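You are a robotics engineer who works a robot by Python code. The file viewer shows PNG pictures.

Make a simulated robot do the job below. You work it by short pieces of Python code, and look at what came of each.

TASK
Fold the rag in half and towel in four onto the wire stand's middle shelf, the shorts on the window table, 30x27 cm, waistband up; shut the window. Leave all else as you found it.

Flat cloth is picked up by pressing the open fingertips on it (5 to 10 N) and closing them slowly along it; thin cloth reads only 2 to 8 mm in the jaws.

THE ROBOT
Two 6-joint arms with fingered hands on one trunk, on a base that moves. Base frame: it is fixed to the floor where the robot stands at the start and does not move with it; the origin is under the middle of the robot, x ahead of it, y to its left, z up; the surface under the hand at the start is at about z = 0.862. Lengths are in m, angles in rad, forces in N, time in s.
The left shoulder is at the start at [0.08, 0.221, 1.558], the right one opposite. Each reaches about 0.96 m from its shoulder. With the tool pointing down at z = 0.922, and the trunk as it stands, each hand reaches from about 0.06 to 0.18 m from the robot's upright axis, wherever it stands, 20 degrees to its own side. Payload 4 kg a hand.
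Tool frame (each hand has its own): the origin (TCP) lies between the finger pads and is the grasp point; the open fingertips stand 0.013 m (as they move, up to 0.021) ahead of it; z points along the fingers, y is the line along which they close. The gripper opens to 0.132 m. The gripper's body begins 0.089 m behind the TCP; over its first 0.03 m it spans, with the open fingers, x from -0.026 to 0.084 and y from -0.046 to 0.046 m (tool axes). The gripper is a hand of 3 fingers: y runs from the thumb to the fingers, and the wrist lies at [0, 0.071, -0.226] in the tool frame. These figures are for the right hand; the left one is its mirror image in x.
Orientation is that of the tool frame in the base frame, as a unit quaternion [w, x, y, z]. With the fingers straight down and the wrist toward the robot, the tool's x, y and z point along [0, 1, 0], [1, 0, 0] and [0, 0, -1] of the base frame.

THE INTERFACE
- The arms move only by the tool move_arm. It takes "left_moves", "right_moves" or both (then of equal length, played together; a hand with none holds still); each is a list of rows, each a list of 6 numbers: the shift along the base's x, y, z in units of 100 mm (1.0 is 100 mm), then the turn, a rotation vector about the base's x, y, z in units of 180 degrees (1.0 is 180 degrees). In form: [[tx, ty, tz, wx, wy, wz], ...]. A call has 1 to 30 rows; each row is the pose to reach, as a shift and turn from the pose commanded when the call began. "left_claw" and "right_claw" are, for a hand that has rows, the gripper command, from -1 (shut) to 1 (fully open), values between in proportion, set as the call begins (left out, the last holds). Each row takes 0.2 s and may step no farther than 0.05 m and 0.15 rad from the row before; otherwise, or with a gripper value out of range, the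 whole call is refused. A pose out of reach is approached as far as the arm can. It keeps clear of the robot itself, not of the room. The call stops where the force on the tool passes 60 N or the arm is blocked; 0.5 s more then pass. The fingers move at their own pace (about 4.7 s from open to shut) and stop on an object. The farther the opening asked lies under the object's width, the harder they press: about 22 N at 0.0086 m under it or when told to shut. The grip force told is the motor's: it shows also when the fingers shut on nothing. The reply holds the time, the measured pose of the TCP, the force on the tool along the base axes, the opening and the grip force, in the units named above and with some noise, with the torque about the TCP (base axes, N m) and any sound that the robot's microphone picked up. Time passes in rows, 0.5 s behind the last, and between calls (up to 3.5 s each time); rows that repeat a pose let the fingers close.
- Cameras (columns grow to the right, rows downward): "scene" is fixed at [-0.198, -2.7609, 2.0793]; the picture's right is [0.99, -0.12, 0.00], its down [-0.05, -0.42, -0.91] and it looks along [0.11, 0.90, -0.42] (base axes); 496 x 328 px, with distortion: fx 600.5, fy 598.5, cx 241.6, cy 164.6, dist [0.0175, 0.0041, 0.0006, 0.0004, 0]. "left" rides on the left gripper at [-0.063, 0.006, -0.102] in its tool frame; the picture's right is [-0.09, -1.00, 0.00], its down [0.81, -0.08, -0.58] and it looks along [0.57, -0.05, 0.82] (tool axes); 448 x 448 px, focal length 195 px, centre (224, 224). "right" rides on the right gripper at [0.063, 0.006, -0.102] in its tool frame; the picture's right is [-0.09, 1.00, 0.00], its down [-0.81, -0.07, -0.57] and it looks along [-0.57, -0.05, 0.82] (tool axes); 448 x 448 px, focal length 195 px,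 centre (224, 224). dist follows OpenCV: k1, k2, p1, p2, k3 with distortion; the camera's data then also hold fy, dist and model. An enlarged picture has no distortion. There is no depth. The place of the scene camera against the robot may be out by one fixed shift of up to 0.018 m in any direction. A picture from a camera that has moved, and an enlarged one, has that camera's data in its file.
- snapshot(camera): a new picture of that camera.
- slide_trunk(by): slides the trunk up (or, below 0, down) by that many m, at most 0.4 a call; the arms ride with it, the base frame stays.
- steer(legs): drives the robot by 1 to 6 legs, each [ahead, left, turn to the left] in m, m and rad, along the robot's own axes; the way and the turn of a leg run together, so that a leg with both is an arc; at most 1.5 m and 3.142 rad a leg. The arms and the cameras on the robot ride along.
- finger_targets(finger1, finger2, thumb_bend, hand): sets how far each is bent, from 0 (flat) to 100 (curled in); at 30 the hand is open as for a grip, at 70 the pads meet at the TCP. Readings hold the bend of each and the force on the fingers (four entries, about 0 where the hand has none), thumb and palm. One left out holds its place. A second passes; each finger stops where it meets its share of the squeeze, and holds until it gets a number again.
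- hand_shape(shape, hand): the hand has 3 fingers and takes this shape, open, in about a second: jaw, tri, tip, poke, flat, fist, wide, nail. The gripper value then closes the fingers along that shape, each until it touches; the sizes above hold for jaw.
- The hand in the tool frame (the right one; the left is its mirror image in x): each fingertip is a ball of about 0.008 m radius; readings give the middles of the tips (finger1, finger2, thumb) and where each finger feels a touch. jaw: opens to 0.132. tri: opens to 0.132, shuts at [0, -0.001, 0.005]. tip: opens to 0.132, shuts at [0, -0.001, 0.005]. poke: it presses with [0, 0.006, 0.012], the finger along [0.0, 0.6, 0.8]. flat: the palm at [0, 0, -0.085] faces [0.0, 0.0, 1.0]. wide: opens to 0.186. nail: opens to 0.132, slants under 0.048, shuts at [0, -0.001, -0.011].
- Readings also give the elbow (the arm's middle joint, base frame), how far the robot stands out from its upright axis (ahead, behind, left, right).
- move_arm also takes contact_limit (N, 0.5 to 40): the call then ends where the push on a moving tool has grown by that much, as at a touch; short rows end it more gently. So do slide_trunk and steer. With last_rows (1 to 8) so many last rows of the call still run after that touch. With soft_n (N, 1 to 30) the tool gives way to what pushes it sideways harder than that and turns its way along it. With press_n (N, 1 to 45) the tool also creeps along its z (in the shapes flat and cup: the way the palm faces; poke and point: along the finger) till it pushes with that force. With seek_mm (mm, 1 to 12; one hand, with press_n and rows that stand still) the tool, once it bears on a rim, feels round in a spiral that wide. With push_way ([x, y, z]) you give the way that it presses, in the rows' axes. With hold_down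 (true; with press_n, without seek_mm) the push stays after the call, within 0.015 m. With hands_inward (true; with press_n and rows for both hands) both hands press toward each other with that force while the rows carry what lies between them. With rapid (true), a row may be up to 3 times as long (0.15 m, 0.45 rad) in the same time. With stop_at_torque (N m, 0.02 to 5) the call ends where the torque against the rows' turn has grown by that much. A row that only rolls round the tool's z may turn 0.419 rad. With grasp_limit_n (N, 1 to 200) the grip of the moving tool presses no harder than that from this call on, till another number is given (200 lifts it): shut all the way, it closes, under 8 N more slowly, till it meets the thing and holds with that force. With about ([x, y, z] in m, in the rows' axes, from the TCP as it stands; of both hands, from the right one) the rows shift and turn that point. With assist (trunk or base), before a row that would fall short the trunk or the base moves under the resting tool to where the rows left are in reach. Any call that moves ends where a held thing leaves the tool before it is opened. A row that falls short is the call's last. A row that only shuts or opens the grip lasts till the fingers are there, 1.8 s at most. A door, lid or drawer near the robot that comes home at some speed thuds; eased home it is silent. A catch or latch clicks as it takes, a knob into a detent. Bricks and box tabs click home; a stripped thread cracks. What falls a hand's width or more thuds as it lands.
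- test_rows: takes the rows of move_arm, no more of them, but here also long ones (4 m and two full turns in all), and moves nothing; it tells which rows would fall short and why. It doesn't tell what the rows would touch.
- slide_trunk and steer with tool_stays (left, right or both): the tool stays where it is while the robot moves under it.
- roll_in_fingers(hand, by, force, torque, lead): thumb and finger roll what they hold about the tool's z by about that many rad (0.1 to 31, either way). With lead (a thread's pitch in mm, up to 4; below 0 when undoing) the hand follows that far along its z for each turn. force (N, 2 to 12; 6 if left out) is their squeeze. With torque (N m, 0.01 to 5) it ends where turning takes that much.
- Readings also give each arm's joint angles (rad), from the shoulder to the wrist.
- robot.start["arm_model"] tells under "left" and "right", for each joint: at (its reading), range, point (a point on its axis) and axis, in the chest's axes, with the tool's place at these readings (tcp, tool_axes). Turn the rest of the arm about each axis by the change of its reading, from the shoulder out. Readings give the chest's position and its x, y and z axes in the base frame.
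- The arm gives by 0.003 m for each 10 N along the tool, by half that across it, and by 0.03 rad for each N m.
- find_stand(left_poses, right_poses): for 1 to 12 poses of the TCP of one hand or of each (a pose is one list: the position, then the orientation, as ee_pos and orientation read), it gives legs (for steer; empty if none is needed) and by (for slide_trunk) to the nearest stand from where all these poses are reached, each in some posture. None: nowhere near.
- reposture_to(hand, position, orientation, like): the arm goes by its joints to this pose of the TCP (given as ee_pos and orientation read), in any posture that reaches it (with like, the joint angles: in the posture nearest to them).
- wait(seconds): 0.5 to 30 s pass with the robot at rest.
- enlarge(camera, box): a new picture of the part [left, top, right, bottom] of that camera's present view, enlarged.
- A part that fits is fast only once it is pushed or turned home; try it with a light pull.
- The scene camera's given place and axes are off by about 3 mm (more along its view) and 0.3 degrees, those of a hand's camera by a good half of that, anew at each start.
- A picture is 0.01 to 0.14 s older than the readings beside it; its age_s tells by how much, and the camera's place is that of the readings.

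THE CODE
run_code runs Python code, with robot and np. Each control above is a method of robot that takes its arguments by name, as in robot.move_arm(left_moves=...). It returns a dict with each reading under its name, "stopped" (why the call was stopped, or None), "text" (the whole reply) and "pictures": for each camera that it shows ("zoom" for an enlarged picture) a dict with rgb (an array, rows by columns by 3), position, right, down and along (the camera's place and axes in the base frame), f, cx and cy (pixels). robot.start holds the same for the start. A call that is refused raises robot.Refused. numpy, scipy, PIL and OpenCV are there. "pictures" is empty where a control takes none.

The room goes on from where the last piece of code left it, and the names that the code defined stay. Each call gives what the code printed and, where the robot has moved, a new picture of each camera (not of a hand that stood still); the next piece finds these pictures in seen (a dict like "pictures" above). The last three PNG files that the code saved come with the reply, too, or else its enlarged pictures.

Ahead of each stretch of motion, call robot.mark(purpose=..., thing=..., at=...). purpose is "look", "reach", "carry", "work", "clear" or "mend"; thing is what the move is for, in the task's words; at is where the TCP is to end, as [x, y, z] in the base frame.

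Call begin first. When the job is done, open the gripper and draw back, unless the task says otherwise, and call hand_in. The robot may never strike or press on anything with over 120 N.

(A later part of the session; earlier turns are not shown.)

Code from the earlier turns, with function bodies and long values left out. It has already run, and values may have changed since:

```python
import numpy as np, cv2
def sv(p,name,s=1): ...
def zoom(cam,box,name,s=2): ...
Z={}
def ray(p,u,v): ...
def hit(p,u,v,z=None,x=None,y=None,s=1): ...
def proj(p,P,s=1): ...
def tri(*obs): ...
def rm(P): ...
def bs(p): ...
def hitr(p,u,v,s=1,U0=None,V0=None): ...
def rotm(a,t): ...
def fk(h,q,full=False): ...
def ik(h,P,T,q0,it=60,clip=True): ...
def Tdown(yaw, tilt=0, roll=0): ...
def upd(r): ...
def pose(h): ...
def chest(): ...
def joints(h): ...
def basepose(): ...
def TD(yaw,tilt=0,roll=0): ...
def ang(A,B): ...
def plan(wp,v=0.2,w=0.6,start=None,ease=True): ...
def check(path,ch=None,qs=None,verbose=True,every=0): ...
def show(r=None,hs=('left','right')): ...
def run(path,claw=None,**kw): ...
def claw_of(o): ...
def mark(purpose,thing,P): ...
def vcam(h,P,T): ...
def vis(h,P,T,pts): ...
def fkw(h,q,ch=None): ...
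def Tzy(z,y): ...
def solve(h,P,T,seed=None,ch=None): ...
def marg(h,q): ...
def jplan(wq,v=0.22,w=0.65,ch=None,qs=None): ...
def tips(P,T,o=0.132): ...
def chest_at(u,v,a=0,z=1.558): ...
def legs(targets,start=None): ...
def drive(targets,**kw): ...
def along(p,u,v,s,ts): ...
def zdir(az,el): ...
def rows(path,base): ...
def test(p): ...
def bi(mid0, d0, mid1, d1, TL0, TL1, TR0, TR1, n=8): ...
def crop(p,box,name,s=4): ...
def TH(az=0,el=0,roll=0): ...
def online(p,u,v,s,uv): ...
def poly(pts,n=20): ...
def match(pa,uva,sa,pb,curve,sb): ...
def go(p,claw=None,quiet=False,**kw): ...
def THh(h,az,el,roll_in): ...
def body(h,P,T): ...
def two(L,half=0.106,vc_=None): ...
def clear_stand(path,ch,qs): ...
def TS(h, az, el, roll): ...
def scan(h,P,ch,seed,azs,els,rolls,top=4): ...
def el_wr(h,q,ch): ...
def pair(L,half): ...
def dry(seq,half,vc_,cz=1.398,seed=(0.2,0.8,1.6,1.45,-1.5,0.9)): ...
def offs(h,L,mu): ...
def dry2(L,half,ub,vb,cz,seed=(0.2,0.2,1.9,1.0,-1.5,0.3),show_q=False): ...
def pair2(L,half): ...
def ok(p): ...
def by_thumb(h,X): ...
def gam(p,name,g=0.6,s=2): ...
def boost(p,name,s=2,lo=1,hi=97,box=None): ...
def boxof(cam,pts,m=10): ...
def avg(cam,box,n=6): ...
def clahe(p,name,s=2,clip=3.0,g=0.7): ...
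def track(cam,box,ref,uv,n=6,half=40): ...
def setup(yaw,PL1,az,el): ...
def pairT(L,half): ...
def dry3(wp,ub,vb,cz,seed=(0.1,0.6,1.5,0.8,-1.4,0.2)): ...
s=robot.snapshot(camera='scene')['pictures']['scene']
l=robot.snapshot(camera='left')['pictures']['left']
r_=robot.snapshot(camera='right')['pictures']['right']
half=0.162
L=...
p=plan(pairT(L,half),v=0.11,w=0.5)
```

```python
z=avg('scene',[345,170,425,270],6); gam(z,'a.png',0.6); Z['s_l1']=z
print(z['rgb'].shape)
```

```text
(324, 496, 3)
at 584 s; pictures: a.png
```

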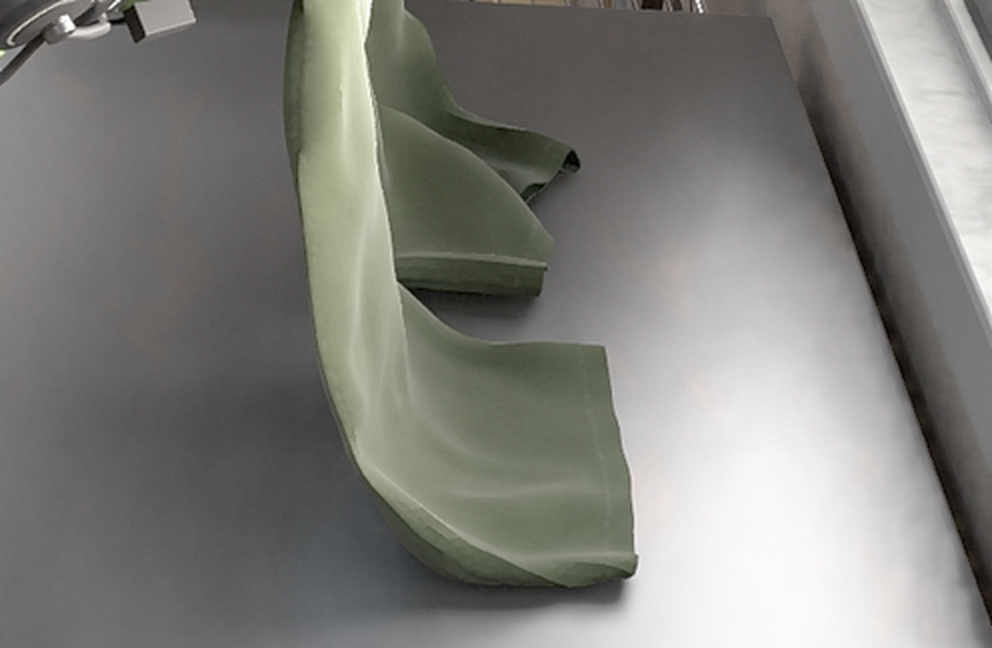

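```python
z=Z['s_l1']
for n,(u,v,zz) in {'R inner':(606,347,0.905),'R outer':(636,572,0.905),'L inner bottom':(542,296,0.903),'L outer':(578,165,0.905)}.items():
    print(n,rm(hit(z,u,v,z=zz,s=2)))
print(offs(0.34,0.45,0.35),offs(0.2,0.45,0.35),offs(0.16,0.45,0.35))
```

```text
R inner [ 0.834 -0.691  0.905]
R outer [ 0.821 -0.929  0.905]
L inner bottom [ 0.803 -0.631  0.903]
L outer [ 0.843 -0.461  0.905]
0.17569629269823311 0.3295507454956171 0.3642678512538398
at 584 s; pictures: none, as the robot has not moved
```

```python
L=[(0.47,-0.675,1.085,(12,-5,10),(40,-3,28)),
   (0.385,-0.68,0.955,(12,-10,3),(42,-9,8)),
   (0.368,-0.68,0.917,(12,-12,0),(42,-12,0))]
p=plan(pairT(L,half),v=0.12,w=0.5)
print(ok(p)); 
r=go(p,contact_limit=None) if False else go(p)
z=avg('scene',[270,150,430,280],4); gam(z,'a.png',0.6); Z['s_l2']=z
```

```text
True
left 19 rows worst 0.0002 margin 0.21 jump 0.06 q [-0.087 -0.45   2.239  0.084 -1.131 -0.134] elbow [-0.175 -0.446  0.996] wrist [ 0.166 -0.475  1.033]
right 19 rows worst 0.0001 margin 0.19 jump 0.09 q [ 0.304 -0.28   2.118  0.561 -1.476 -0.985] elbow [-0.11  -0.879  0.979] wrist [ 0.215 -0.98   1.033]
t 589.4 stopped None base [-0.125 -0.678  0.   ] chest z 1.3502
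left [ 0.367 -0.517  0.917] z [ 0.958 -0.2   -0.207] y [ 0.202 -0.046  0.978] F [-0.414 -0.41  -0.5  ] open 0.0 grip 22.0 ff [0.0, 0.1, 0.0, 0.0, 0.0, 0.1] q [-0.091 -0.459  2.244  0.077 -1.124 -0.129]
right [ 0.368 -0.841  0.917] z [ 0.726  0.653 -0.214] y [0.159 0.144 0.977] F [2.841 0.592 1.3  ] open 0.0 grip 22.2 ff [0.0, 0.0, 0.0, 0.0, 0.0, 0.1] q [ 0.3   -0.281  2.126  0.553 -1.482 -0.979]
at 589 s; pictures: scene, right, left, a.png
```

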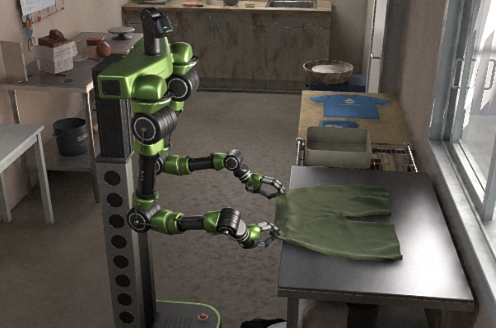

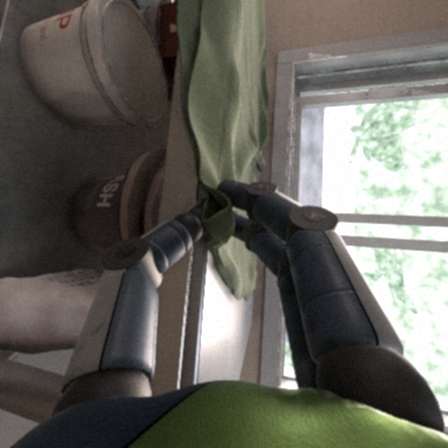

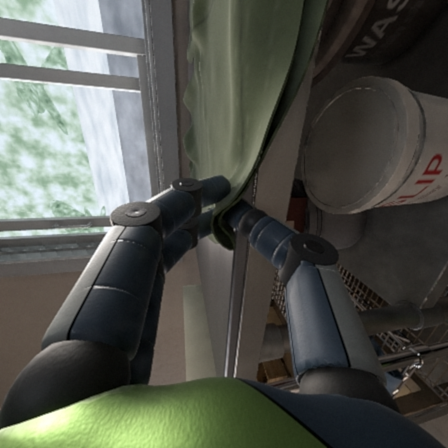

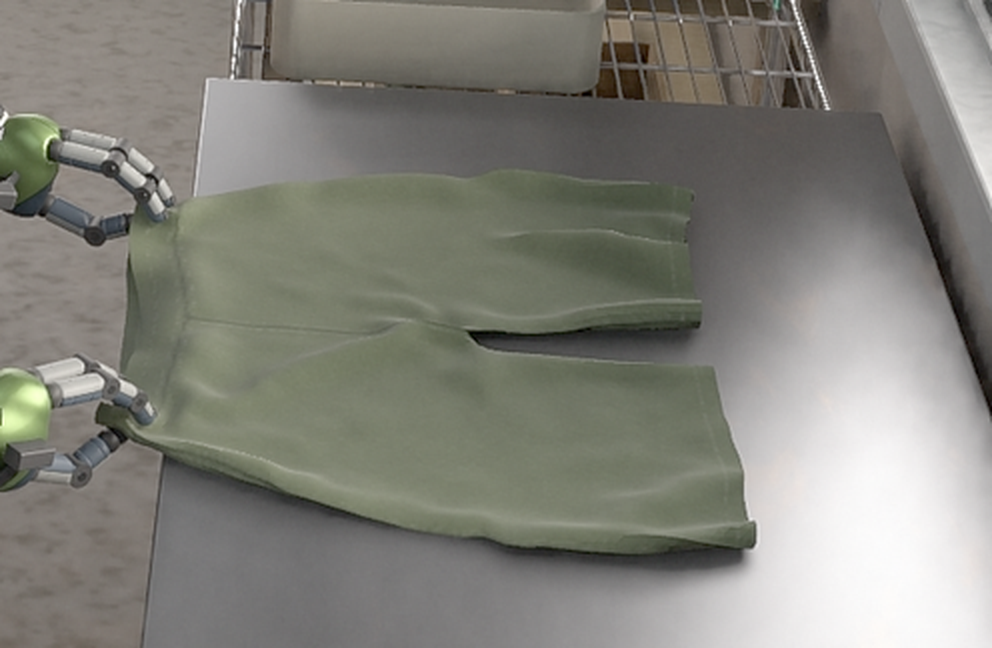

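```python
z=Z['s_l2']
pts={'R inner hem':(714,367),'R outer hem':(755,543),'L inner hem':(700,325),'L outer hem':(694,192),'crotch':(470,338),'waist mid':(124,320),'R seam1':(250,483),'R seam2':(420,528),'R seam3':(600,552),'L seam1':(290,183),'L seam2':(500,172),'L seam3':(600,182),'B':(98,420),'cs mid':(300,326),'band mid':(188,320)}
for n,(u,v) in pts.items(): print(n,rm(hit(z,u,v,z=0.908,s=2)))
z1=avg('scene',[350,175,415,270],6); gam(z1,'a.png',0.6); Z['s_l3']=z1
z2=avg('scene',[255,180,320,255],6); gam(z2,'b.png',0.6); Z['s_l4']=z2
z3=avg('right',[150,0,330,320],6); gam(z3,'c.png',0.7); Z['r_l4']=z3
```

```text
R inner hem [ 0.802 -0.7    0.908]
R outer hem [ 0.805 -0.939  0.908]
L inner hem [ 0.798 -0.636  0.908]
L outer hem [ 0.817 -0.406  0.908]
crotch [ 0.618 -0.678  0.908]
waist mid [ 0.349 -0.682  0.908]
R seam1 [ 0.455 -0.905  0.908]
R seam2 [ 0.575 -0.948  0.908]
R seam3 [ 0.697 -0.963  0.908]
L seam1 [ 0.474 -0.43   0.908]
L seam2 [ 0.654 -0.387  0.908]
L seam3 [ 0.738 -0.396  0.908]
B [ 0.341 -0.833  0.908]
cs mid [ 0.487 -0.675  0.908]
band mid [ 0.399 -0.676  0.908]
at 589 s; pictures: a.png, b.png, c.png
```

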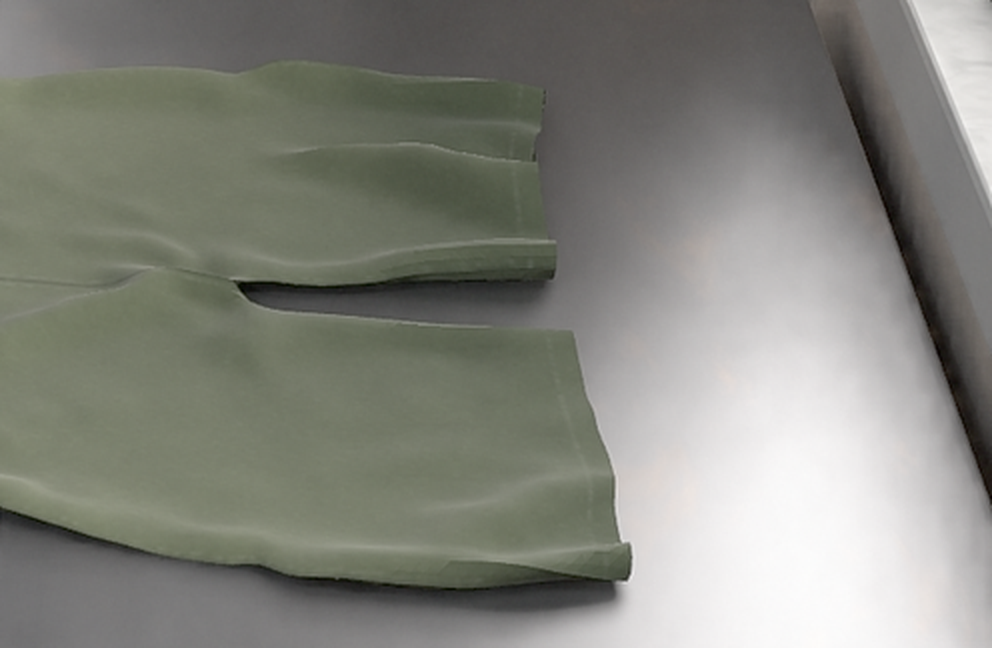

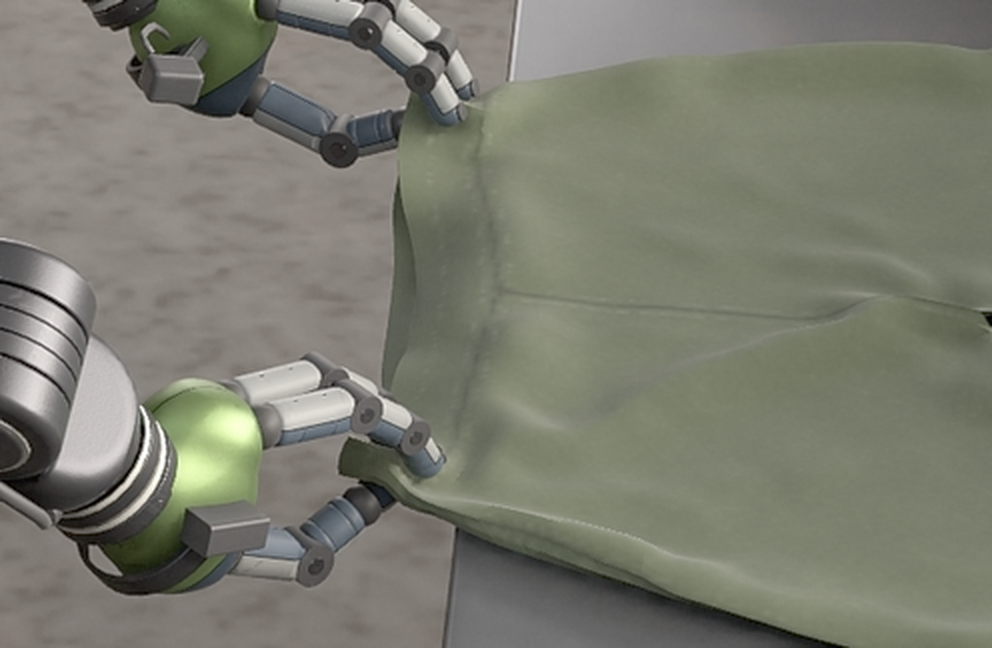

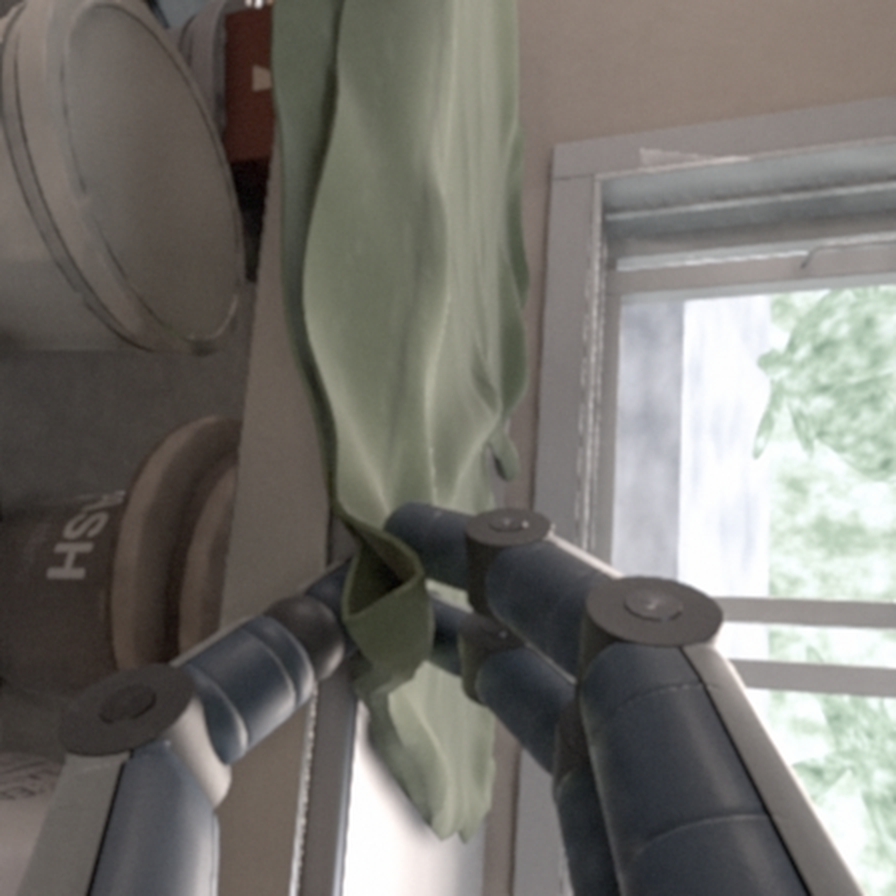

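```python
def TP(h,tilt,lean=0,yaw=0):
    # table pinch across v; fingers on the hand's own side; z tilted forward by tilt, leaning left by lean
    sg=-1 if h=='right' else 1
    T=Tzy(np.array([0,0,-1.]),np.array([0,sg,0.]))
    return rotm([0,0,1],np.radians(yaw))@rotm([0,1,0],-np.radians(tilt))@rotm([1,0,0],np.radians(lean))@T
print(TP('right',20,10))
def ev(h,L,ch,seed):
    q=np.array(seed,float);out=[];Q=[]
    for P,T in L:
        q,e=solve(h,np.array(P),T,q,ch);out.append(round(float(marg(h,q).min() if e<1e-3 else -e),2));Q.append(q)
    return out,Q
for (ub,vb,a) in [(-0.125,-0.678,0),(-0.125,-0.55,0),(-0.125,-0.45,0),(-0.14,-0.6,0.3),(-0.14,-0.55,0.3),(-0.14,-0.6,0.5)]:
  for cz in (1.2,1.3):
    ch=chest_at(ub,vb,a,cz)
    for t in (20,35):
        R=[((0.72,-0.42,0.912),TP('right',t)),((0.72,-0.52,1.1),TP('right',t+20)),((0.72,-0.68,1.17),TP('right',t+30)),((0.72,-0.84,1.1),TP('right',t+25)),((0.72,-0.93,0.94),TP('right',t+15))]
        o,Q=ev('right',R,ch,(0.3,0.9,0.8,0,0.8,0))
        print((ub,vb,a),cz,t,'R',o)
    Lf=[((0.368,-0.517,0.917),TS('left',12,-12,0)),((0.368,-0.677,1.06),TS('left',15,-8,-70)),((0.368,-0.82,0.945),TS('left',25,-8,-125))]
    o,Q=ev('left',Lf,ch,joints('left'));print('      L',o,Q[-1])
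```

```text
[[ 0.94   0.059  0.337]
 [ 0.    -0.985  0.174]
 [ 0.342 -0.163 -0.925]]
(-0.125, -0.678, 0) 1.2 20 R [-0.28, -0.47, -0.43, -0.47, -0.56]
(-0.125, -0.678, 0) 1.2 35 R [-0.24, -0.42, -0.45, -0.48, -0.55]
      L [-0.01, 0.08, 0.56] [-1.054  0.007  2.002 -1.663 -1.125 -0.942]
(-0.125, -0.678, 0) 1.3 20 R [-0.29, -1.08, 0.65, 0.53, 0.6]
(-0.125, -0.678, 0) 1.3 35 R [-0.26, -0.43, -0.46, -0.5, -0.65]
      L [0.19, 0.21, 0.81] [-1.054 -0.041  1.759 -1.794 -1.171 -0.625]
(-0.125, -0.55, 0) 1.2 20 R [-0.28, -0.26, -0.31, -0.38, -0.39]
(-0.125, -0.55, 0) 1.2 35 R [-0.24, -0.24, -0.31, -0.39, -0.41]
      L [0.09, 0.2, 0.68] [-1.185  0.302  1.622 -1.741 -1.256 -0.868]
(-0.125, -0.55, 0) 1.3 20 R [-0.3, -0.26, -0.31, -0.38, -0.39]
(-0.125, -0.55, 0) 1.3 35 R [-0.25, -0.24, -0.31, -0.38, -0.41]
      L [0.29, 0.27, 0.68] [-1.185  0.274  1.369 -1.822 -1.316 -0.582]
(-0.125, -0.45, 0) 1.2 20 R [-0.29, -0.29, -0.36, -0.42, -0.41]
(-0.125, -0.45, 0) 1.2 35 R [-0.27, -0.28, -0.36, -0.43, -0.45]
      L [0.25, 0.17, 0.62] [-1.251  0.566  1.211 -1.796 -1.347 -0.73 ]
(-0.125, -0.45, 0) 1.3 20 R [-0.3, -0.29, -0.35, -0.41, -0.4]
(-0.125, -0.45, 0) 1.3 35 R [-0.27, -0.28, -0.36, -0.43, -0.44]
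      L [0.45, 0.23, 0.58] [-1.251  0.587  0.882 -1.852 -1.425 -0.428]
(-0.14, -0.6, 0.3) 1.2 20 R [-0.26, -0.24, -0.3, -0.38, -0.4]
(-0.14, -0.6, 0.3) 1.2 35 R [-0.23, -0.22, -0.29, -0.38, -0.41]
      L [0.24, 0.33, 0.57] [-1.297  0.319  1.598 -1.691 -1.083 -0.832]
(-0.14, -0.6, 0.3) 1.3 20 R [-0.27, -0.24, -0.3, -0.37, -0.39]
(-0.14, -0.6, 0.3) 1.3 35 R [-0.23, -0.22, -0.29, -0.38, -0.41]
      L [0.43, 0.44, 0.57] [-1.297  0.293  1.343 -1.829 -1.136 -0.524]
(-0.14, -0.55, 0.3) 1.2 20 R [-0.27, -0.26, -0.33, -0.4, -0.41]
(-0.14, -0.55, 0.3) 1.2 35 R [-0.24, -0.24, -0.32, -0.41, -0.43]
      L [0.3, 0.31, 0.52] [-1.348  0.434  1.423 -1.732 -1.139 -0.775]
(-0.14, -0.55, 0.3) 1.3 20 R [-0.28, -0.26, -0.32, -0.4, -0.4]
(-0.14, -0.55, 0.3) 1.3 35 R [-0.24, -0.25, -0.32, -0.41, -0.43]
      L [0.48, 0.41, 0.52] [-1.348  0.424  1.147 -1.851 -1.202 -0.471]
(-0.14, -0.6, 0.5) 1.2 20 R [-0.26, -0.25, -0.32, -0.4, -0.41]
(-0.14, -0.6, 0.5) 1.2 35 R [-0.23, -0.23, -0.31, -0.41, -0.43]
      L [0.36, 0.4, 0.45] [-1.418  0.386  1.499 -1.689 -1.012 -0.785]
(-0.14, -0.6, 0.5) 1.3 20 R [-0.27, -0.25, -0.31, -0.39, -0.4]
(-0.14, -0.6, 0.5) 1.3 35 R [-0.23, -0.23, -0.31, -0.4, -0.43]
      L [0.55, 0.52, 0.45] [-1.418  0.368  1.233 -1.853 -1.069 -0.463]
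at 589 s; pictures: none, as the robot has not moved
```

```python
def sols(h,P,T,ch,n=None):
    out=[];best=9
    for s in [(0.3,0.9,0.8,0,0.8,0),(0.3,0.9,0.8,0,-1.2,1.5),(0.3,0.9,0.8,0,-1.2,-1.5),(0.3,0.9,0.8,2.5,1.2,1.5),(0.3,0.9,0.8,-2.5,1.2,-1.5),(0.3,0.9,0.8,2.5,1.2,-1.5),(0.3,0.9,0.8,-2.5,1.2,1.5),(0.3,0.9,0.8,0,-1.2,0)]:
        q,e=solve(h,np.array(P),T,np.array(s,float),ch);best=min(best,e)
        if e<1e-3 and not any(abs(q-o).max()<0.05 for o in out): out.append(q)
    return out,best
for (ub,vb,a) in [(-0.125,-0.55,0),(-0.125,-0.45,0),(-0.14,-0.55,0.3),(-0.14,-0.5,0.3),(-0.14,-0.55,0.5)]:
  for cz in (1.25,):
    ch=chest_at(ub,vb,a,cz)
    for t in (15,25,35):
      for yaw in (0,20):
        o,b=sols('right',(0.72,-0.42,0.912),TP('right',t,0,yaw),ch)
        print((ub,vb,a),cz,t,yaw,round(b,3),o)
```

```text
(-0.125, -0.55, 0) 1.25 15 0 0.043 []
(-0.125, -0.55, 0) 1.25 15 20 0.064 []
(-0.125, -0.55, 0) 1.25 25 0 0.018 []
(-0.125, -0.55, 0) 1.25 25 20 0.03 []
(-0.125, -0.55, 0) 1.25 35 0 0.0 [array([-0.415,  1.095,  0.542,  0.551, -0.904,  1.579]), array([-0.415,  1.094,  0.544, -2.592,  0.905, -1.562])]
(-0.125, -0.55, 0) 1.25 35 20 0.005 []
(-0.125, -0.45, 0) 1.25 15 0 0.018 []
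(-0.125, -0.45, 0) 1.25 15 20 0.035 []
(-0.125, -0.45, 0) 1.25 25 0 0.0 [array([-0.263,  1.085,  0.618,  0.62 , -1.177,  1.586]), array([-0.263,  1.084,  0.622, -2.522,  1.178, -1.554])]
(-0.125, -0.45, 0) 1.25 25 20 0.007 []
(-0.125, -0.45, 0) 1.25 35 0 0.0 [array([-0.276,  0.911,  0.906,  0.584, -1.13 ,  1.556]), array([-0.276,  0.911,  0.906, -2.557,  1.129, -1.585])]
(-0.125, -0.45, 0) 1.25 35 20 0.0 [array([-0.207,  1.013,  0.706,  0.805, -1.321,  1.156]), array([-0.207,  1.012,  0.708, -2.337,  1.321, -1.985])]
(-0.14, -0.55, 0.3) 1.25 15 0 0.0 [array([-0.058,  1.173,  0.479,  0.605, -1.214,  1.745]), array([-0.058,  1.173,  0.479, -2.537,  1.214, -1.396])]
(-0.14, -0.55, 0.3) 1.25 15 20 0.014 []
(-0.14, -0.55, 0.3) 1.25 25 0 0.0 [array([-0.077,  0.962,  0.864,  0.535, -1.219,  1.759]), array([-0.077,  0.962,  0.863, -2.607,  1.218, -1.383])]
(-0.14, -0.55, 0.3) 1.25 25 20 0.0 [array([-0.023,  1.054,  0.681,  0.725, -1.381,  1.374]), array([-0.023,  1.054,  0.683, -2.417,  1.381, -1.767])]
(-0.14, -0.55, 0.3) 1.25 35 0 0.0 [array([-0.097,  0.828,  1.065,  0.485, -1.136,  1.709]), array([-0.097,  0.828,  1.065, -2.656,  1.136, -1.433])]
(-0.14, -0.55, 0.3) 1.25 35 20 0.0 [array([-0.021,  0.887,  0.953,  0.74 , -1.329,  1.325]), array([-0.021,  0.886,  0.954, -2.401,  1.329, -1.816])]
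(-0.14, -0.5, 0.3) 1.25 15 0 0.0 [array([ 0.01 ,  1.06 ,  0.709,  0.611, -1.348,  1.757]), array([ 0.01 ,  1.06 ,  0.708, -2.531,  1.348, -1.385])]
(-0.14, -0.5, 0.3) 1.25 15 20 0.0 [array([ 0.043,  1.284,  0.249,  0.731, -1.404,  1.305]), array([ 0.043,  1.278,  0.262, -2.411,  1.408, -1.832])]
(-0.14, -0.5, 0.3) 1.25 25 0 0.0 [array([-0.006,  0.896,  0.993,  0.563, -1.308,  1.732]), array([-0.006,  0.896,  0.993, -2.578,  1.308, -1.409])]
(-0.14, -0.5, 0.3) 1.25 25 20 0.0 [array([ 0.048,  0.982,  0.825,  0.74 , -1.48 ,  1.37 ]), array([ 0.048,  0.981,  0.826, -2.402,  1.481, -1.771])]
(-0.14, -0.5, 0.3) 1.25 35 0 0.0 [array([-0.022,  0.771,  1.173,  0.526, -1.214,  1.669]), array([-0.022,  0.771,  1.173, -2.615,  1.214, -1.472])]
(-0.14, -0.5, 0.3) 1.25 35 20 0.0 [array([ 0.053,  0.835,  1.052,  0.766, -1.412,  1.305]), array([ 0.053,  0.835,  1.052, -2.376,  1.412, -1.836])]
(-0.14, -0.55, 0.5) 1.25 15 0 0.0 [array([ 0.169,  0.938,  0.952,  0.582, -1.426,  1.859]), array([ 0.169,  0.937,  0.953, -2.56 ,  1.426, -1.282])]
(-0.14, -0.55, 0.5) 1.25 15 20 0.0 [array([ 0.204,  1.03 ,  0.768,  0.711, -1.578,  1.509]), array([ 0.204,  1.03 ,  0.769, -2.431,  1.579, -1.632])]
(-0.14, -0.55, 0.5) 1.25 25 0 0.0 [array([ 0.15 ,  0.806,  1.166,  0.529, -1.357,  1.813]), array([ 0.15 ,  0.806,  1.166, -2.613,  1.358, -1.328])]
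(-0.14, -0.55, 0.5) 1.25 25 20 0.0 [array([ 0.207,  0.87 ,  1.043,  0.722, -1.534,  1.47 ]), array([ 0.207,  0.87 ,  1.044, -2.42 ,  1.534, -1.671])]
(-0.14, -0.55, 0.5) 1.25 35 0 0.0 [array([ 0.131,  0.694,  1.316,  0.483, -1.251,  1.743]), array([ 0.13 ,  0.693,  1.316, -2.659,  1.251, -1.398])]
(-0.14, -0.55, 0.5) 1.25 35 20 0.0 [array([ 0.21 ,  0.744,  1.224,  0.739, -1.443,  1.39 ]), array([ 0.21 ,  0.743,  1.224, -2.403,  1.444, -1.751])]
at 589 s; pictures: none, as the robot has not moved
```

```python
def emu(wp,ub,vb,cz):
    b=basepose();d=np.array([b[0]-ub,b[1]-vb,chest()[0][2]-cz])
    return {h:[(np.array(P)+d,T) for P,T in wp[h]] for h in wp}
def test(wp):
    t=robot.test_rows(**{h+'_moves':rows(wp[h],pose(h)) for h in wp})['text']
    return True if 'every row is in reach' in t else t[:600]
def segd(a,b,c,d):
    s=np.linspace(0,1,15)[:,None];A=a+(b-a)*s;B=c+(d-c)*s
    return np.linalg.norm(A[:,None]-B[None],axis=2).min()
def armpts(h,q,ch):
    C,A=ch;o=fk(h,q,True);pts=o[2]@A.T+C;return [pts[1],pts[2],pts[4],A@o[0]+C]
def clear2(ql,qr,ch):
    a=armpts('left',ql,ch);b=armpts('right',qr,ch)
    return min(segd(a[i],a[i+1],b[j],b[j+1]) for i in range(3) for j in range(3))
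UA=0.338
for vb,cz,t in [(-0.45,1.30,23),(-0.42,1.30,20),(-0.45,1.27,20),(-0.42,1.33,23)]:
    ch=chest_at(-0.125,vb,0,cz);dv=0.26
    R=[((0.70,-0.425,0.905),TP('right',t)),((0.70,-0.47,1.04),TP('right',t+5)),((0.695,-0.545,1.12),TP('right',t+10)),((0.70,-0.88+dv,1.04),TP('right',t+10)),((0.70,-0.93+dv,0.935),TP('right',t+10))]
    Lf=[((UA,-0.517,0.917),TS('left',12,-12,0)),((UA,-0.527,0.955),TS('left',14,-12,-25)),((UA,-0.548,0.985),TS('left',16,-10,-55)),((UA,-0.815+dv,0.97),TS('left',16,-8,-95)),((UA,-0.825+dv,0.945),TS('left',16,-8,-130))]
    o,Q=ev('right',R,ch,(-0.26,1.0,0.7,0.6,-1.2,1.58));o2,Q2=ev('left',Lf,ch,joints('left'))
    print(vb,cz,t,o,o2,[round(clear2(a,b,ch),3) for a,b in zip(Q2,Q)],Q[0],Q2[-1])
    pre={'right':[((0.45,-0.80+0.25,1.08),TS('right',30,-30,30)),((0.62,-0.50,1.05),TP('right',40))],'left':[Lf[0],Lf[0]]}
    wp={'right':pre['right']+R,'left':pre['left']+Lf}
    print('  ',test(emu(wp,-0.125,vb,cz)))
```

```text
-0.45 1.3 23 [0.6, 0.56, 0.39, 0.44, 0.57] [0.4, 0.29, 0.26, 0.42, 0.63] [np.float64(0.182), np.float64(0.147), np.float64(0.146), np.float64(0.164), np.float64(0.185)] [-0.26   1.     0.632  0.639 -1.148  1.561] [-1.145 -0.068  1.773 -1.859 -1.376 -0.731]
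   right hand would fall short: row 1, 2 (row 1: joint 5 at its end (1 is at the shoulder); short by 0.095 m and 0.279 rad; another posture of the arm reaches the last pose; with assist the robot looks for a place from which the rows are in reach)
left fingertips at the last pose, as now bent (base frame): [[0.147, -0.85, 0.981], [0.141, -0.865, 0.999], [0.148, -0.851, 0.997]]
right fingertips at the last pose, as now bent (base frame): [[0.479, -1.046, 0.988], [0.46, -1.04, 0.974], [0.471, -1.031, 0.982]]
-0.42 1.3 20 [0.57, 0.5, 0.34, 0.39, 0.52] [0.47, 0.27, 0.24, 0.39, 0.6] [np.float64(0.183), np.float64(0.147), np.float64(0.147), np.float64(0.163), np.float64(0.183)] [-0.214  1.022  0.601  0.659 -1.209  1.549] [-1.177  0.005  1.694 -1.863 -1.409 -0.735]
   left hand would fall short: row 4 (row 4: the arm would meet the other arm; short by 0.039 m and 0.436 rad; another posture of the arm reaches the last pose; with assist the robot looks for a place from which the rows are in reach)
right hand would fall short: row 1, 2, 3, 4 (row 1: joint 5 at its end (1 is at the shoulder); short by 0.097 m and 0.297 rad; another posture of the arm reaches the last pose; with assist the robot looks for a place from which the rows are in reach)
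left fingertips at the last pose, as now bent (base frame): [[0.14, -0.879, 0.981], [0.134, -0.894, 0.999], [0.141, -
-0.45 1.27 20 [0.57, 0.5, 0.33, 0.38, 0.49] [0.34, 0.22, 0.22, 0.42, 0.65] [np.float64(0.178), np.float64(0.148), np.float64(0.148), np.float64(0.162), np.float64(0.177)] [-0.256  1.064  0.605  0.633 -1.22   1.614] [-1.145 -0.063  1.854 -1.842 -1.352 -0.816]
   left hand would fall short: row 4 (row 4: the arm would meet the other arm; short by 0.039 m and 0.454 rad; another posture of the arm reaches the last pose; with assist the robot looks for a place from which the rows are in reach)
right hand would fall short: row 1, 2, 3, 4 (row 1: joint 5 at its end (1 is at the shoulder); short by 0.121 m and 0.314 rad; another posture of the arm reaches the last pose; with assist the robot looks for a place from which the rows are in reach)
left fingertips at the last pose, as now bent (base frame): [[0.147, -0.85, 1.011], [0.141, -0.865, 1.029], [0.148, -
-0.42 1.33 23 [0.58, 0.57, 0.4, 0.46, 0.6] [0.54, 0.34, 0.28, 0.4, 0.57] [np.float64(0.189), np.float64(0.147), np.float64(0.145), np.float64(0.166), np.float64(0.194)] [-0.217  0.967  0.61   0.672 -1.13   1.487] [-1.177  0.007  1.604 -1.876 -1.435 -0.65 ]
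   right hand would fall short: row 1, 2 (row 1: joint 5 at its end (1 is at the shoulder); short by 0.074 m and 0.244 rad; another posture of the arm reaches the last pose; with assist the robot looks for a place from which the rows are in reach)
left fingertips at the last pose, as now bent (base frame): [[0.14, -0.879, 0.951], [0.134, -0.894, 0.969], [0.141, -0.88, 0.967]]
right fingertips at the last pose, as now bent (base frame): [[0.471, -1.075, 0.958], [0.453, -1.069, 0.944], [0.464, -1.06, 0.952]]
at 589 s; pictures: scene
```

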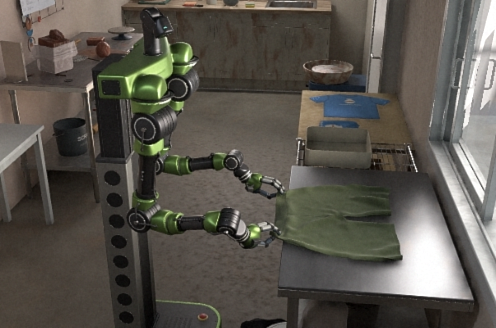

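```python
for vb,cz,t in [(-0.45,1.30,23),(-0.43,1.33,23),(-0.44,1.35,27)]:
    ch=chest_at(-0.125,vb,0,cz);dv=0.25
    R=[((0.70,-0.425,0.905),TP('right',t)),((0.70,-0.475,1.04),TP('right',t+5,5)),((0.695,-0.555,1.125),TP('right',t+8,10)),((0.70,-0.88+dv,1.04),TP('right',t+10,10)),((0.70,-0.93+dv,0.935),TP('right',t+10,10))]
    Lf=[((UA,-0.517,0.917),TS('left',12,-12,0)),((UA,-0.527,0.96),TS('left',24,-12,-25)),((UA,-0.552,1.0),TS('left',32,-12,-60)),((UA,-0.815+dv,0.975),TS('left',24,-8,-95)),((UA,-0.825+dv,0.945),TS('left',16,-8,-130))]
    o,Q=ev('right',R,ch,(-0.26,1.0,0.7,0.6,-1.2,1.58));o2,Q2=ev('left',Lf,ch,joints('left'))
    print(vb,cz,t,o,o2,[round(float(clear2(a,b,ch)),3) for a,b in zip(Q2,Q)],Q[0],Q2[2])
    q0=joints('right');q1=Q[0]
    pre={'right':[fkw('right',q0+(q1-q0)*s,ch) for s in (0.2,0.4,0.6,0.8)],'left':[Lf[0]]*4}
    wp={'right':pre['right']+R,'left':pre['left']+Lf}
    print('  ',str(test(emu(wp,-0.125,vb,cz)))[:420])
```

```text
-0.45 1.3 23 [0.6, 0.55, 0.38, 0.42, 0.51] [0.4, 0.32, 0.32, 0.58, 0.62] [0.182, 0.16, 0.17, 0.183, 0.203] [-0.26   1.     0.632  0.639 -1.148  1.561] [-0.995 -0.084  2.243 -0.918 -1.515 -0.445]
   True
-0.43 1.33 23 [0.54, 0.57, 0.39, 0.44, 0.54] [0.51, 0.42, 0.43, 0.57, 0.57] [0.197, 0.163, 0.173, 0.189, 0.218] [-0.232  0.984  0.576  0.672 -1.108  1.487] [-1.028 -0.076  2.139 -0.942 -1.48  -0.351]
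   True
-0.44 1.35 27 [0.57, 0.65, 0.45, 0.51, 0.61] [0.54, 0.45, 0.45, 0.58, 0.57] [0.196, 0.165, 0.173, 0.192, 0.224] [-0.251  0.928  0.608  0.679 -1.024  1.44 ] [-1.012 -0.118  2.119 -0.94  -1.432 -0.309]
   True
at 589 s; pictures: scene
```

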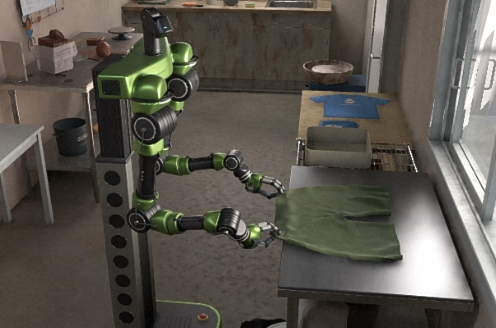

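```python
L=[(UA,-0.68,0.915,(12,-12,0),(42,-12,0))]
p=plan(pairT(L,half),v=0.07,w=0.5)
r=go(p,quiet=True)
PB,TB=pose('right')
mark('clear','shorts',[0.315,-0.915,0.93])
wp={'right':[(PB,TB)]*4}
pp=plan({'right':[(PB+[-0.012,-0.03,0.0],TB),(PB+[-0.02,-0.075,0.012],TB)]},v=0.12)
pp['right']=[(PB,TB)]*5+pp['right']
print(ok(pp))
r=go(pp,claw={'right':claw_of(0.06)},quiet=True)
z=avg('scene',[255,160,420,280],3); gam(z,'a.png',0.6); Z['s_l5']=z
```

```text
t 590.7 stopped None base [-0.125 -0.678  0.   ] chest z 1.3502
left [ 0.338 -0.518  0.915] z [ 0.956 -0.21  -0.207] y [ 0.201 -0.047  0.978] F [ 0.121 -0.073 -0.6  ] open 0.0 grip 21.9 ff [0.0, 0.0, 0.0, 0.0, 0.1, 0.1] q [-0.101 -0.543  2.286  0.079 -1.08  -0.131]
right [ 0.339 -0.842  0.915] z [ 0.726  0.656 -0.205] y [0.155 0.135 0.979] F [3.156 0.566 1.1  ] open 0.0 grip 22.1 ff [0.1, 0.1, 0.0, 0.1, 0.0, 0.0] q [ 0.346 -0.361  2.173  0.581 -1.477 -1.031]
True
t 594.1 stopped None base [-0.125 -0.678  0.   ] chest z 1.3502
right [ 0.318 -0.917  0.927] z [ 0.727  0.655 -0.204] y [0.153 0.135 0.979] F [2.912 0.301 0.8  ] open 0.0603 grip 0.1 ff [0.0, 0.0, 0.0, 0.0, 0.1, 0.1] q [ 0.646 -0.307  2.169  0.658 -1.684 -1.239]
at 595 s; pictures: scene, right, left, a.png
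```

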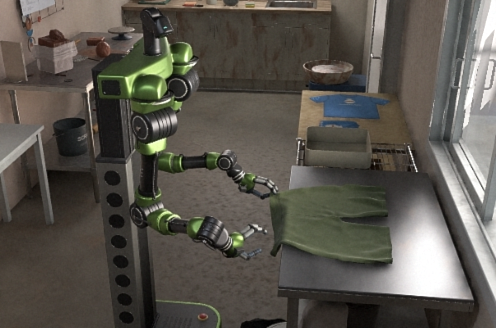

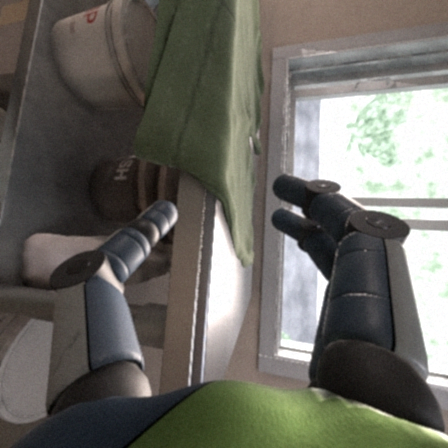

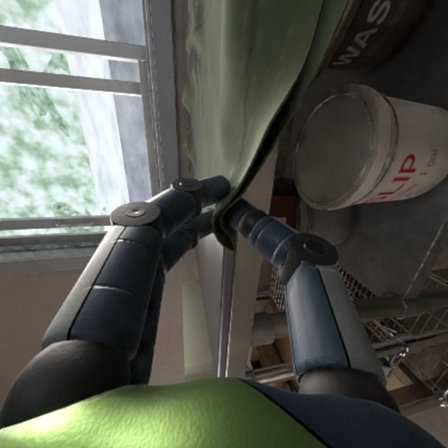

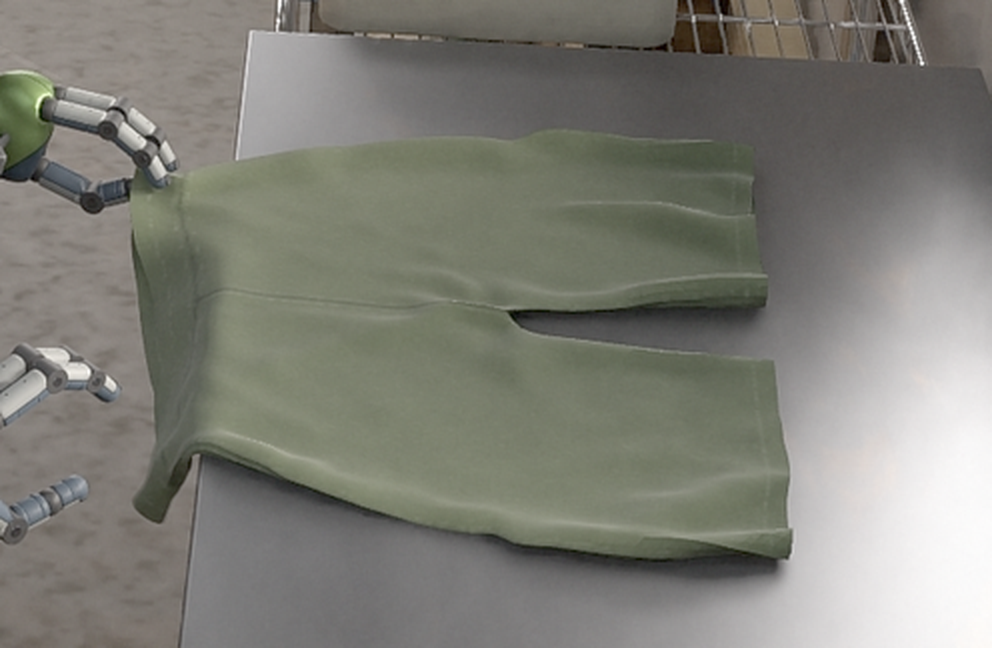

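```python
ch=chest()
Tp=TP('right',20)
qv,e1=solve('right',np.array([0.36,-0.90,1.03]),TS('right',35,-28,20),joints('right'),ch)
qf,e2=solve('right',np.array([0.675,-0.69,1.035]),Tp,np.array([-0.23,1.0,0.6,0.67,-1.15,1.5]),ch)
print(qv,e1,qf,e2)
p=jplan({'right':[qv,qf]},v=0.22,w=0.65)
for P,T in p['right'][::2]: print(P,tips(P,T,0.09)[:,2].min().round(3))
print(ok(p)); check(p)
```

```text
[ 0.407  0.012  2.373  0.622 -2.007 -0.358] 0.0874054268568273 [-0.208  0.951  0.97   0.617 -1.453  1.729] 3.765469748570976e-05
[ 0.311 -0.911  0.945] 0.893
[ 0.344 -0.91   1.016] 0.965
[ 0.408 -0.915  1.075] 1.025
[ 0.473 -0.915  1.093] 1.046
[ 0.536 -0.906  1.089] 1.048
[ 0.59  -0.885  1.077] 1.043
[ 0.633 -0.853  1.063] 1.037
[ 0.662 -0.811  1.049] 1.032
[ 0.676 -0.759  1.039] 1.029
[ 0.677 -0.704  1.035] 1.027
True
right 20 rows worst 0.0000 margin 0.00 jump 0.25 q [-0.208  0.951  0.97   0.617 -1.453  1.729] elbow [ 0.271 -0.83   1.165] wrist [ 0.598 -0.761  1.247]
at 596 s; pictures: scene
```

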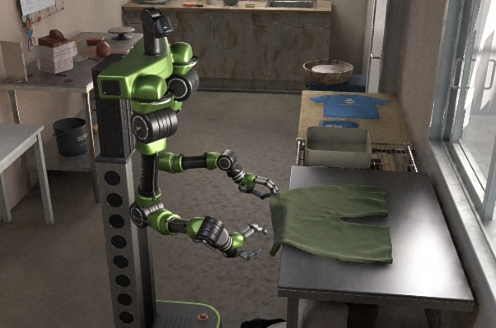

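```python
qv,e1=solve('right',np.array([0.37,-0.91,1.015]),TS('right',33,-12,15),joints('right'),ch);print(qv,e1)
p=jplan({'right':[qv,qf]},v=0.22,w=0.65)
print([(round(P[0],2),tips(P,T,0.09)[:,2].min().round(3)) for P,T in p['right'][:7]])
res=check(p)
assert e1<1e-3 and res['right']['margin']>0.05
mark('reach','shorts',[0.70,-0.425,0.91])
r=go(p,claw={'right':claw_of(0.09)},quiet=True)
r=drive([(-0.125,-0.43,0)],tool_stays='left');show(r)
r=upd(robot.slide_trunk(by=-0.05,tool_stays='left'));show(r)
z=avg('scene',[255,150,420,280],3); gam(z,'a.png',0.6); Z['s_l6']=z
```

```text
[ 0.501 -0.145  2.29   0.711 -1.87  -0.617] 5.9074666308339216e-05
[(np.float64(0.31), np.float64(0.892)), (np.float64(0.32), np.float64(0.924)), (np.float64(0.34), np.float64(0.944)), (np.float64(0.37), np.float64(0.962)), (np.float64(0.4), np.float64(0.971)), (np.float64(0.43), np.float64(0.972)), (np.float64(0.46), np.float64(0.971))]
right 20 rows worst 0.0000 margin 0.14 jump 0.21 q [-0.208  0.951  0.97   0.617 -1.453  1.729] elbow [ 0.271 -0.83   1.165] wrist [ 0.598 -0.761  1.247]
t 600.2 stopped None base [-0.125 -0.678  0.   ] chest z 1.3502
right [ 0.676 -0.69   1.034] z [ 0.341  0.001 -0.94 ] y [ 0.    -1.    -0.001] F [ 0.894 -0.708 -0.3  ] open 0.0905 grip 0.0 ff [0.1, 0.0, 0.0, 0.1, 0.0, 0.1] q [-0.209  0.932  1.018  0.616 -1.471  1.744]
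t 605.9 stopped None base [-0.127 -0.426  0.006] chest z 1.3502
left [ 0.339 -0.516  0.914] z [ 0.956 -0.208 -0.206] y [ 0.2   -0.048  0.979] F [-0.46   0.196 -0.9  ] open 0.0 grip 21.9 ff [0.1, 0.1, 0.0, 0.0, 0.1, 0.0] q [-0.974 -0.15   1.997 -0.454 -1.353  0.742]
right [ 0.676 -0.441  1.034] z [ 0.341  0.001 -0.94 ] y [ 0.    -1.    -0.001] F [ 0.654 -0.149  0.1  ] open 0.0905 grip 0.0 ff [0.1, 0.1, 0.1, 0.0, 0.0, 0.1] q [-0.209  0.93   1.021  0.616 -1.473  1.745]
t 607.5 stopped None base [-0.127 -0.427  0.006] chest z 1.3005
left [ 0.339 -0.517  0.915] z [ 0.956 -0.209 -0.204] y [ 0.199 -0.048  0.979] F [-0.365 -0.192 -0.8  ] open 0.0 grip 22.1 ff [0.0, 0.1, 0.1, 0.0, 0.0, 0.1] q [-0.974 -0.117  2.115 -0.445 -1.489  0.675]
right [ 0.676 -0.441  0.985] z [ 0.341  0.001 -0.94 ] y [ 0.    -1.    -0.001] F [0.68  0.166 0.1  ] open 0.0905 grip 0.0 ff [0.0, 0.1, 0.1, 0.0, 0.0, 0.1] q [-0.209  0.93   1.021  0.616 -1.473  1.745]
at 608 s; pictures: scene, right, a.png
```

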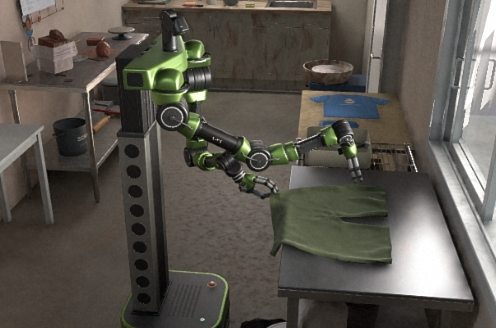

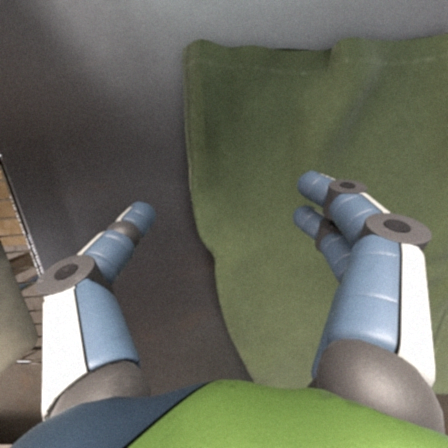

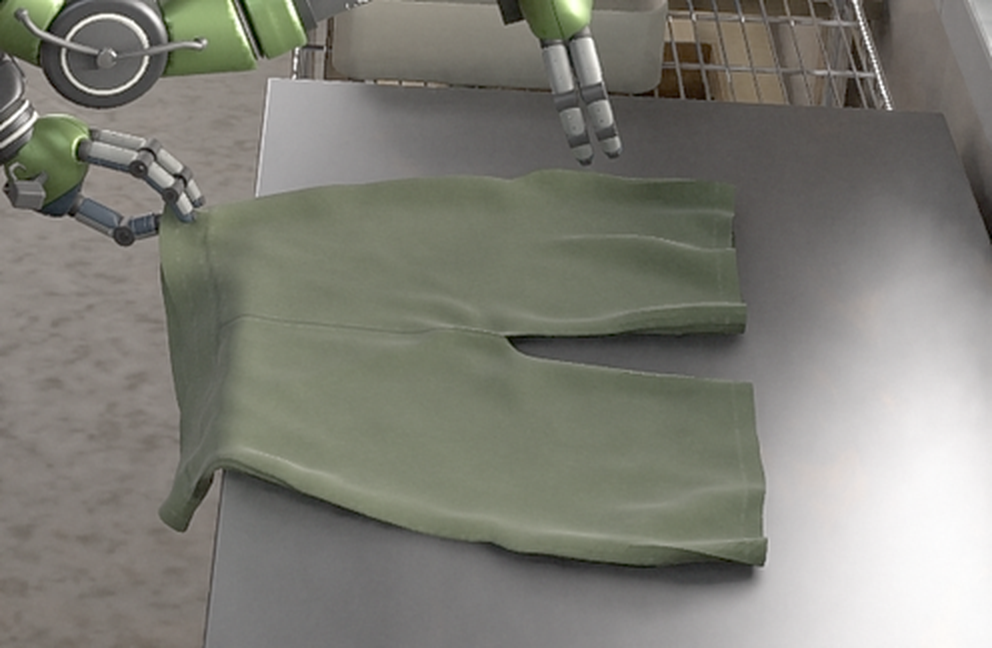

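```python
pr=robot.snapshot(camera='right')['pictures']['right'];Z['r_p1']=pr;gam(pr,'a.png',0.75)
for zz in (0.905,0.915,0.925):
    print(zz,[rm(hit(pr,u,v,z=zz))[:2] for u,v in [(187,45),(185,130),(190,190),(198,230),(215,258),(222,315),(252,378)]])
print(tri((pr,193,42,1),(Z['s_l6'],733,184,2)),rm(tri((pr,193,42,1),(Z['s_l6'],733,184,2))[0]))
t_=tri((pr,200,235,1),(Z['s_l6'],560,170,2));print(rm(t_[0]),t_[1])
z=Z['s_l6']
for zz in (0.905,0.915,0.925): print(zz,[rm(hit(z,u,v,z=zz,s=2))[:2] for u,v in [(733,184),(680,181),(640,178),(560,170)]])
print('R seam',[rm(hit(z,u,v,z=0.91,s=2))[:2] for u,v in [(765,563),(700,565),(640,565),(560,558),(440,530),(300,490),(220,466)]])
```

```text
0.905 [array([ 0.805, -0.419]), array([ 0.74 , -0.408]), array([ 0.684, -0.405]), array([ 0.642, -0.408]), array([ 0.608, -0.423]), array([ 0.533, -0.424]), array([ 0.431, -0.455])]
0.915 [array([ 0.799, -0.42 ]), array([ 0.738, -0.41 ]), array([ 0.685, -0.407]), array([ 0.645, -0.41 ]), array([ 0.613, -0.424]), array([ 0.542, -0.425]), array([ 0.445, -0.454])]
0.925 [array([ 0.794, -0.422]), array([ 0.736, -0.412]), array([ 0.686, -0.409]), array([ 0.648, -0.412]), array([ 0.617, -0.425]), array([ 0.55 , -0.426]), array([ 0.459, -0.454])]
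(array([ 0.67 , -0.603,  0.926]), [0.0008, 0.0008]) [ 0.794 -0.427  0.926]
[ 0.646 -0.415  0.925] [0.0038, 0.0038]
0.905 [array([ 0.799, -0.387]), array([ 0.754, -0.387]), array([ 0.721, -0.385]), array([ 0.653, -0.378])]
0.915 [array([ 0.796, -0.407]), array([ 0.752, -0.407]), array([ 0.718, -0.405]), array([ 0.651, -0.398])]
0.925 [array([ 0.793, -0.427]), array([ 0.749, -0.426]), array([ 0.716, -0.425]), array([ 0.65 , -0.418])]
R seam [array([ 0.766, -0.971]), array([ 0.721, -0.979]), array([ 0.681, -0.984]), array([ 0.627, -0.982]), array([ 0.545, -0.957]), array([ 0.447, -0.918]), array([ 0.388, -0.894])]
at 608 s; pictures: a.png
```

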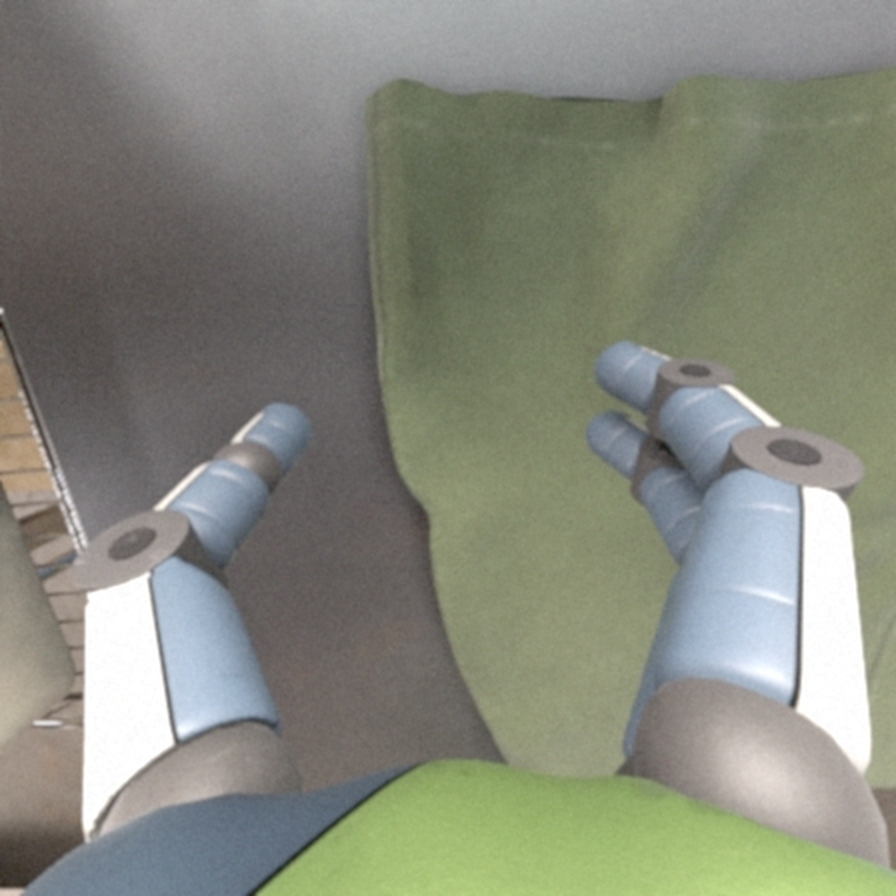

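```python
z=Z['s_l6']
for n,(u,v,zz) in {'crotch':(507,338,0.912),'Rin hem':(752,383,0.91),'Lin hem bot':(745,334,0.903),'Rout bot':(762,566,0.905),'cs':(300,321,0.91),'cs0':(235,318,0.91),'Rin mid':(600,367,0.91)}.items(): print(n,rm(hit(z,u,v,z=zz,s=2)))
z1=avg('scene',[340,215,410,275],6); gam(z1,'a.png',0.6); Z['s_l7']=z1
pl=robot.snapshot(camera='left')['pictures']['left'];Z['l_p1']=pl;gam(pl,'b.png',0.75)
```

```text
crotch [ 0.598 -0.688  0.912]
Rin hem [ 0.781 -0.73   0.91 ]
Lin hem bot [ 0.785 -0.643  0.903]
Rout bot [ 0.764 -0.968  0.905]
cs [ 0.438 -0.677  0.91 ]
cs0 [ 0.387 -0.678  0.91 ]
Rin mid [ 0.668 -0.72   0.91 ]
at 608 s; pictures: a.png, b.png
```

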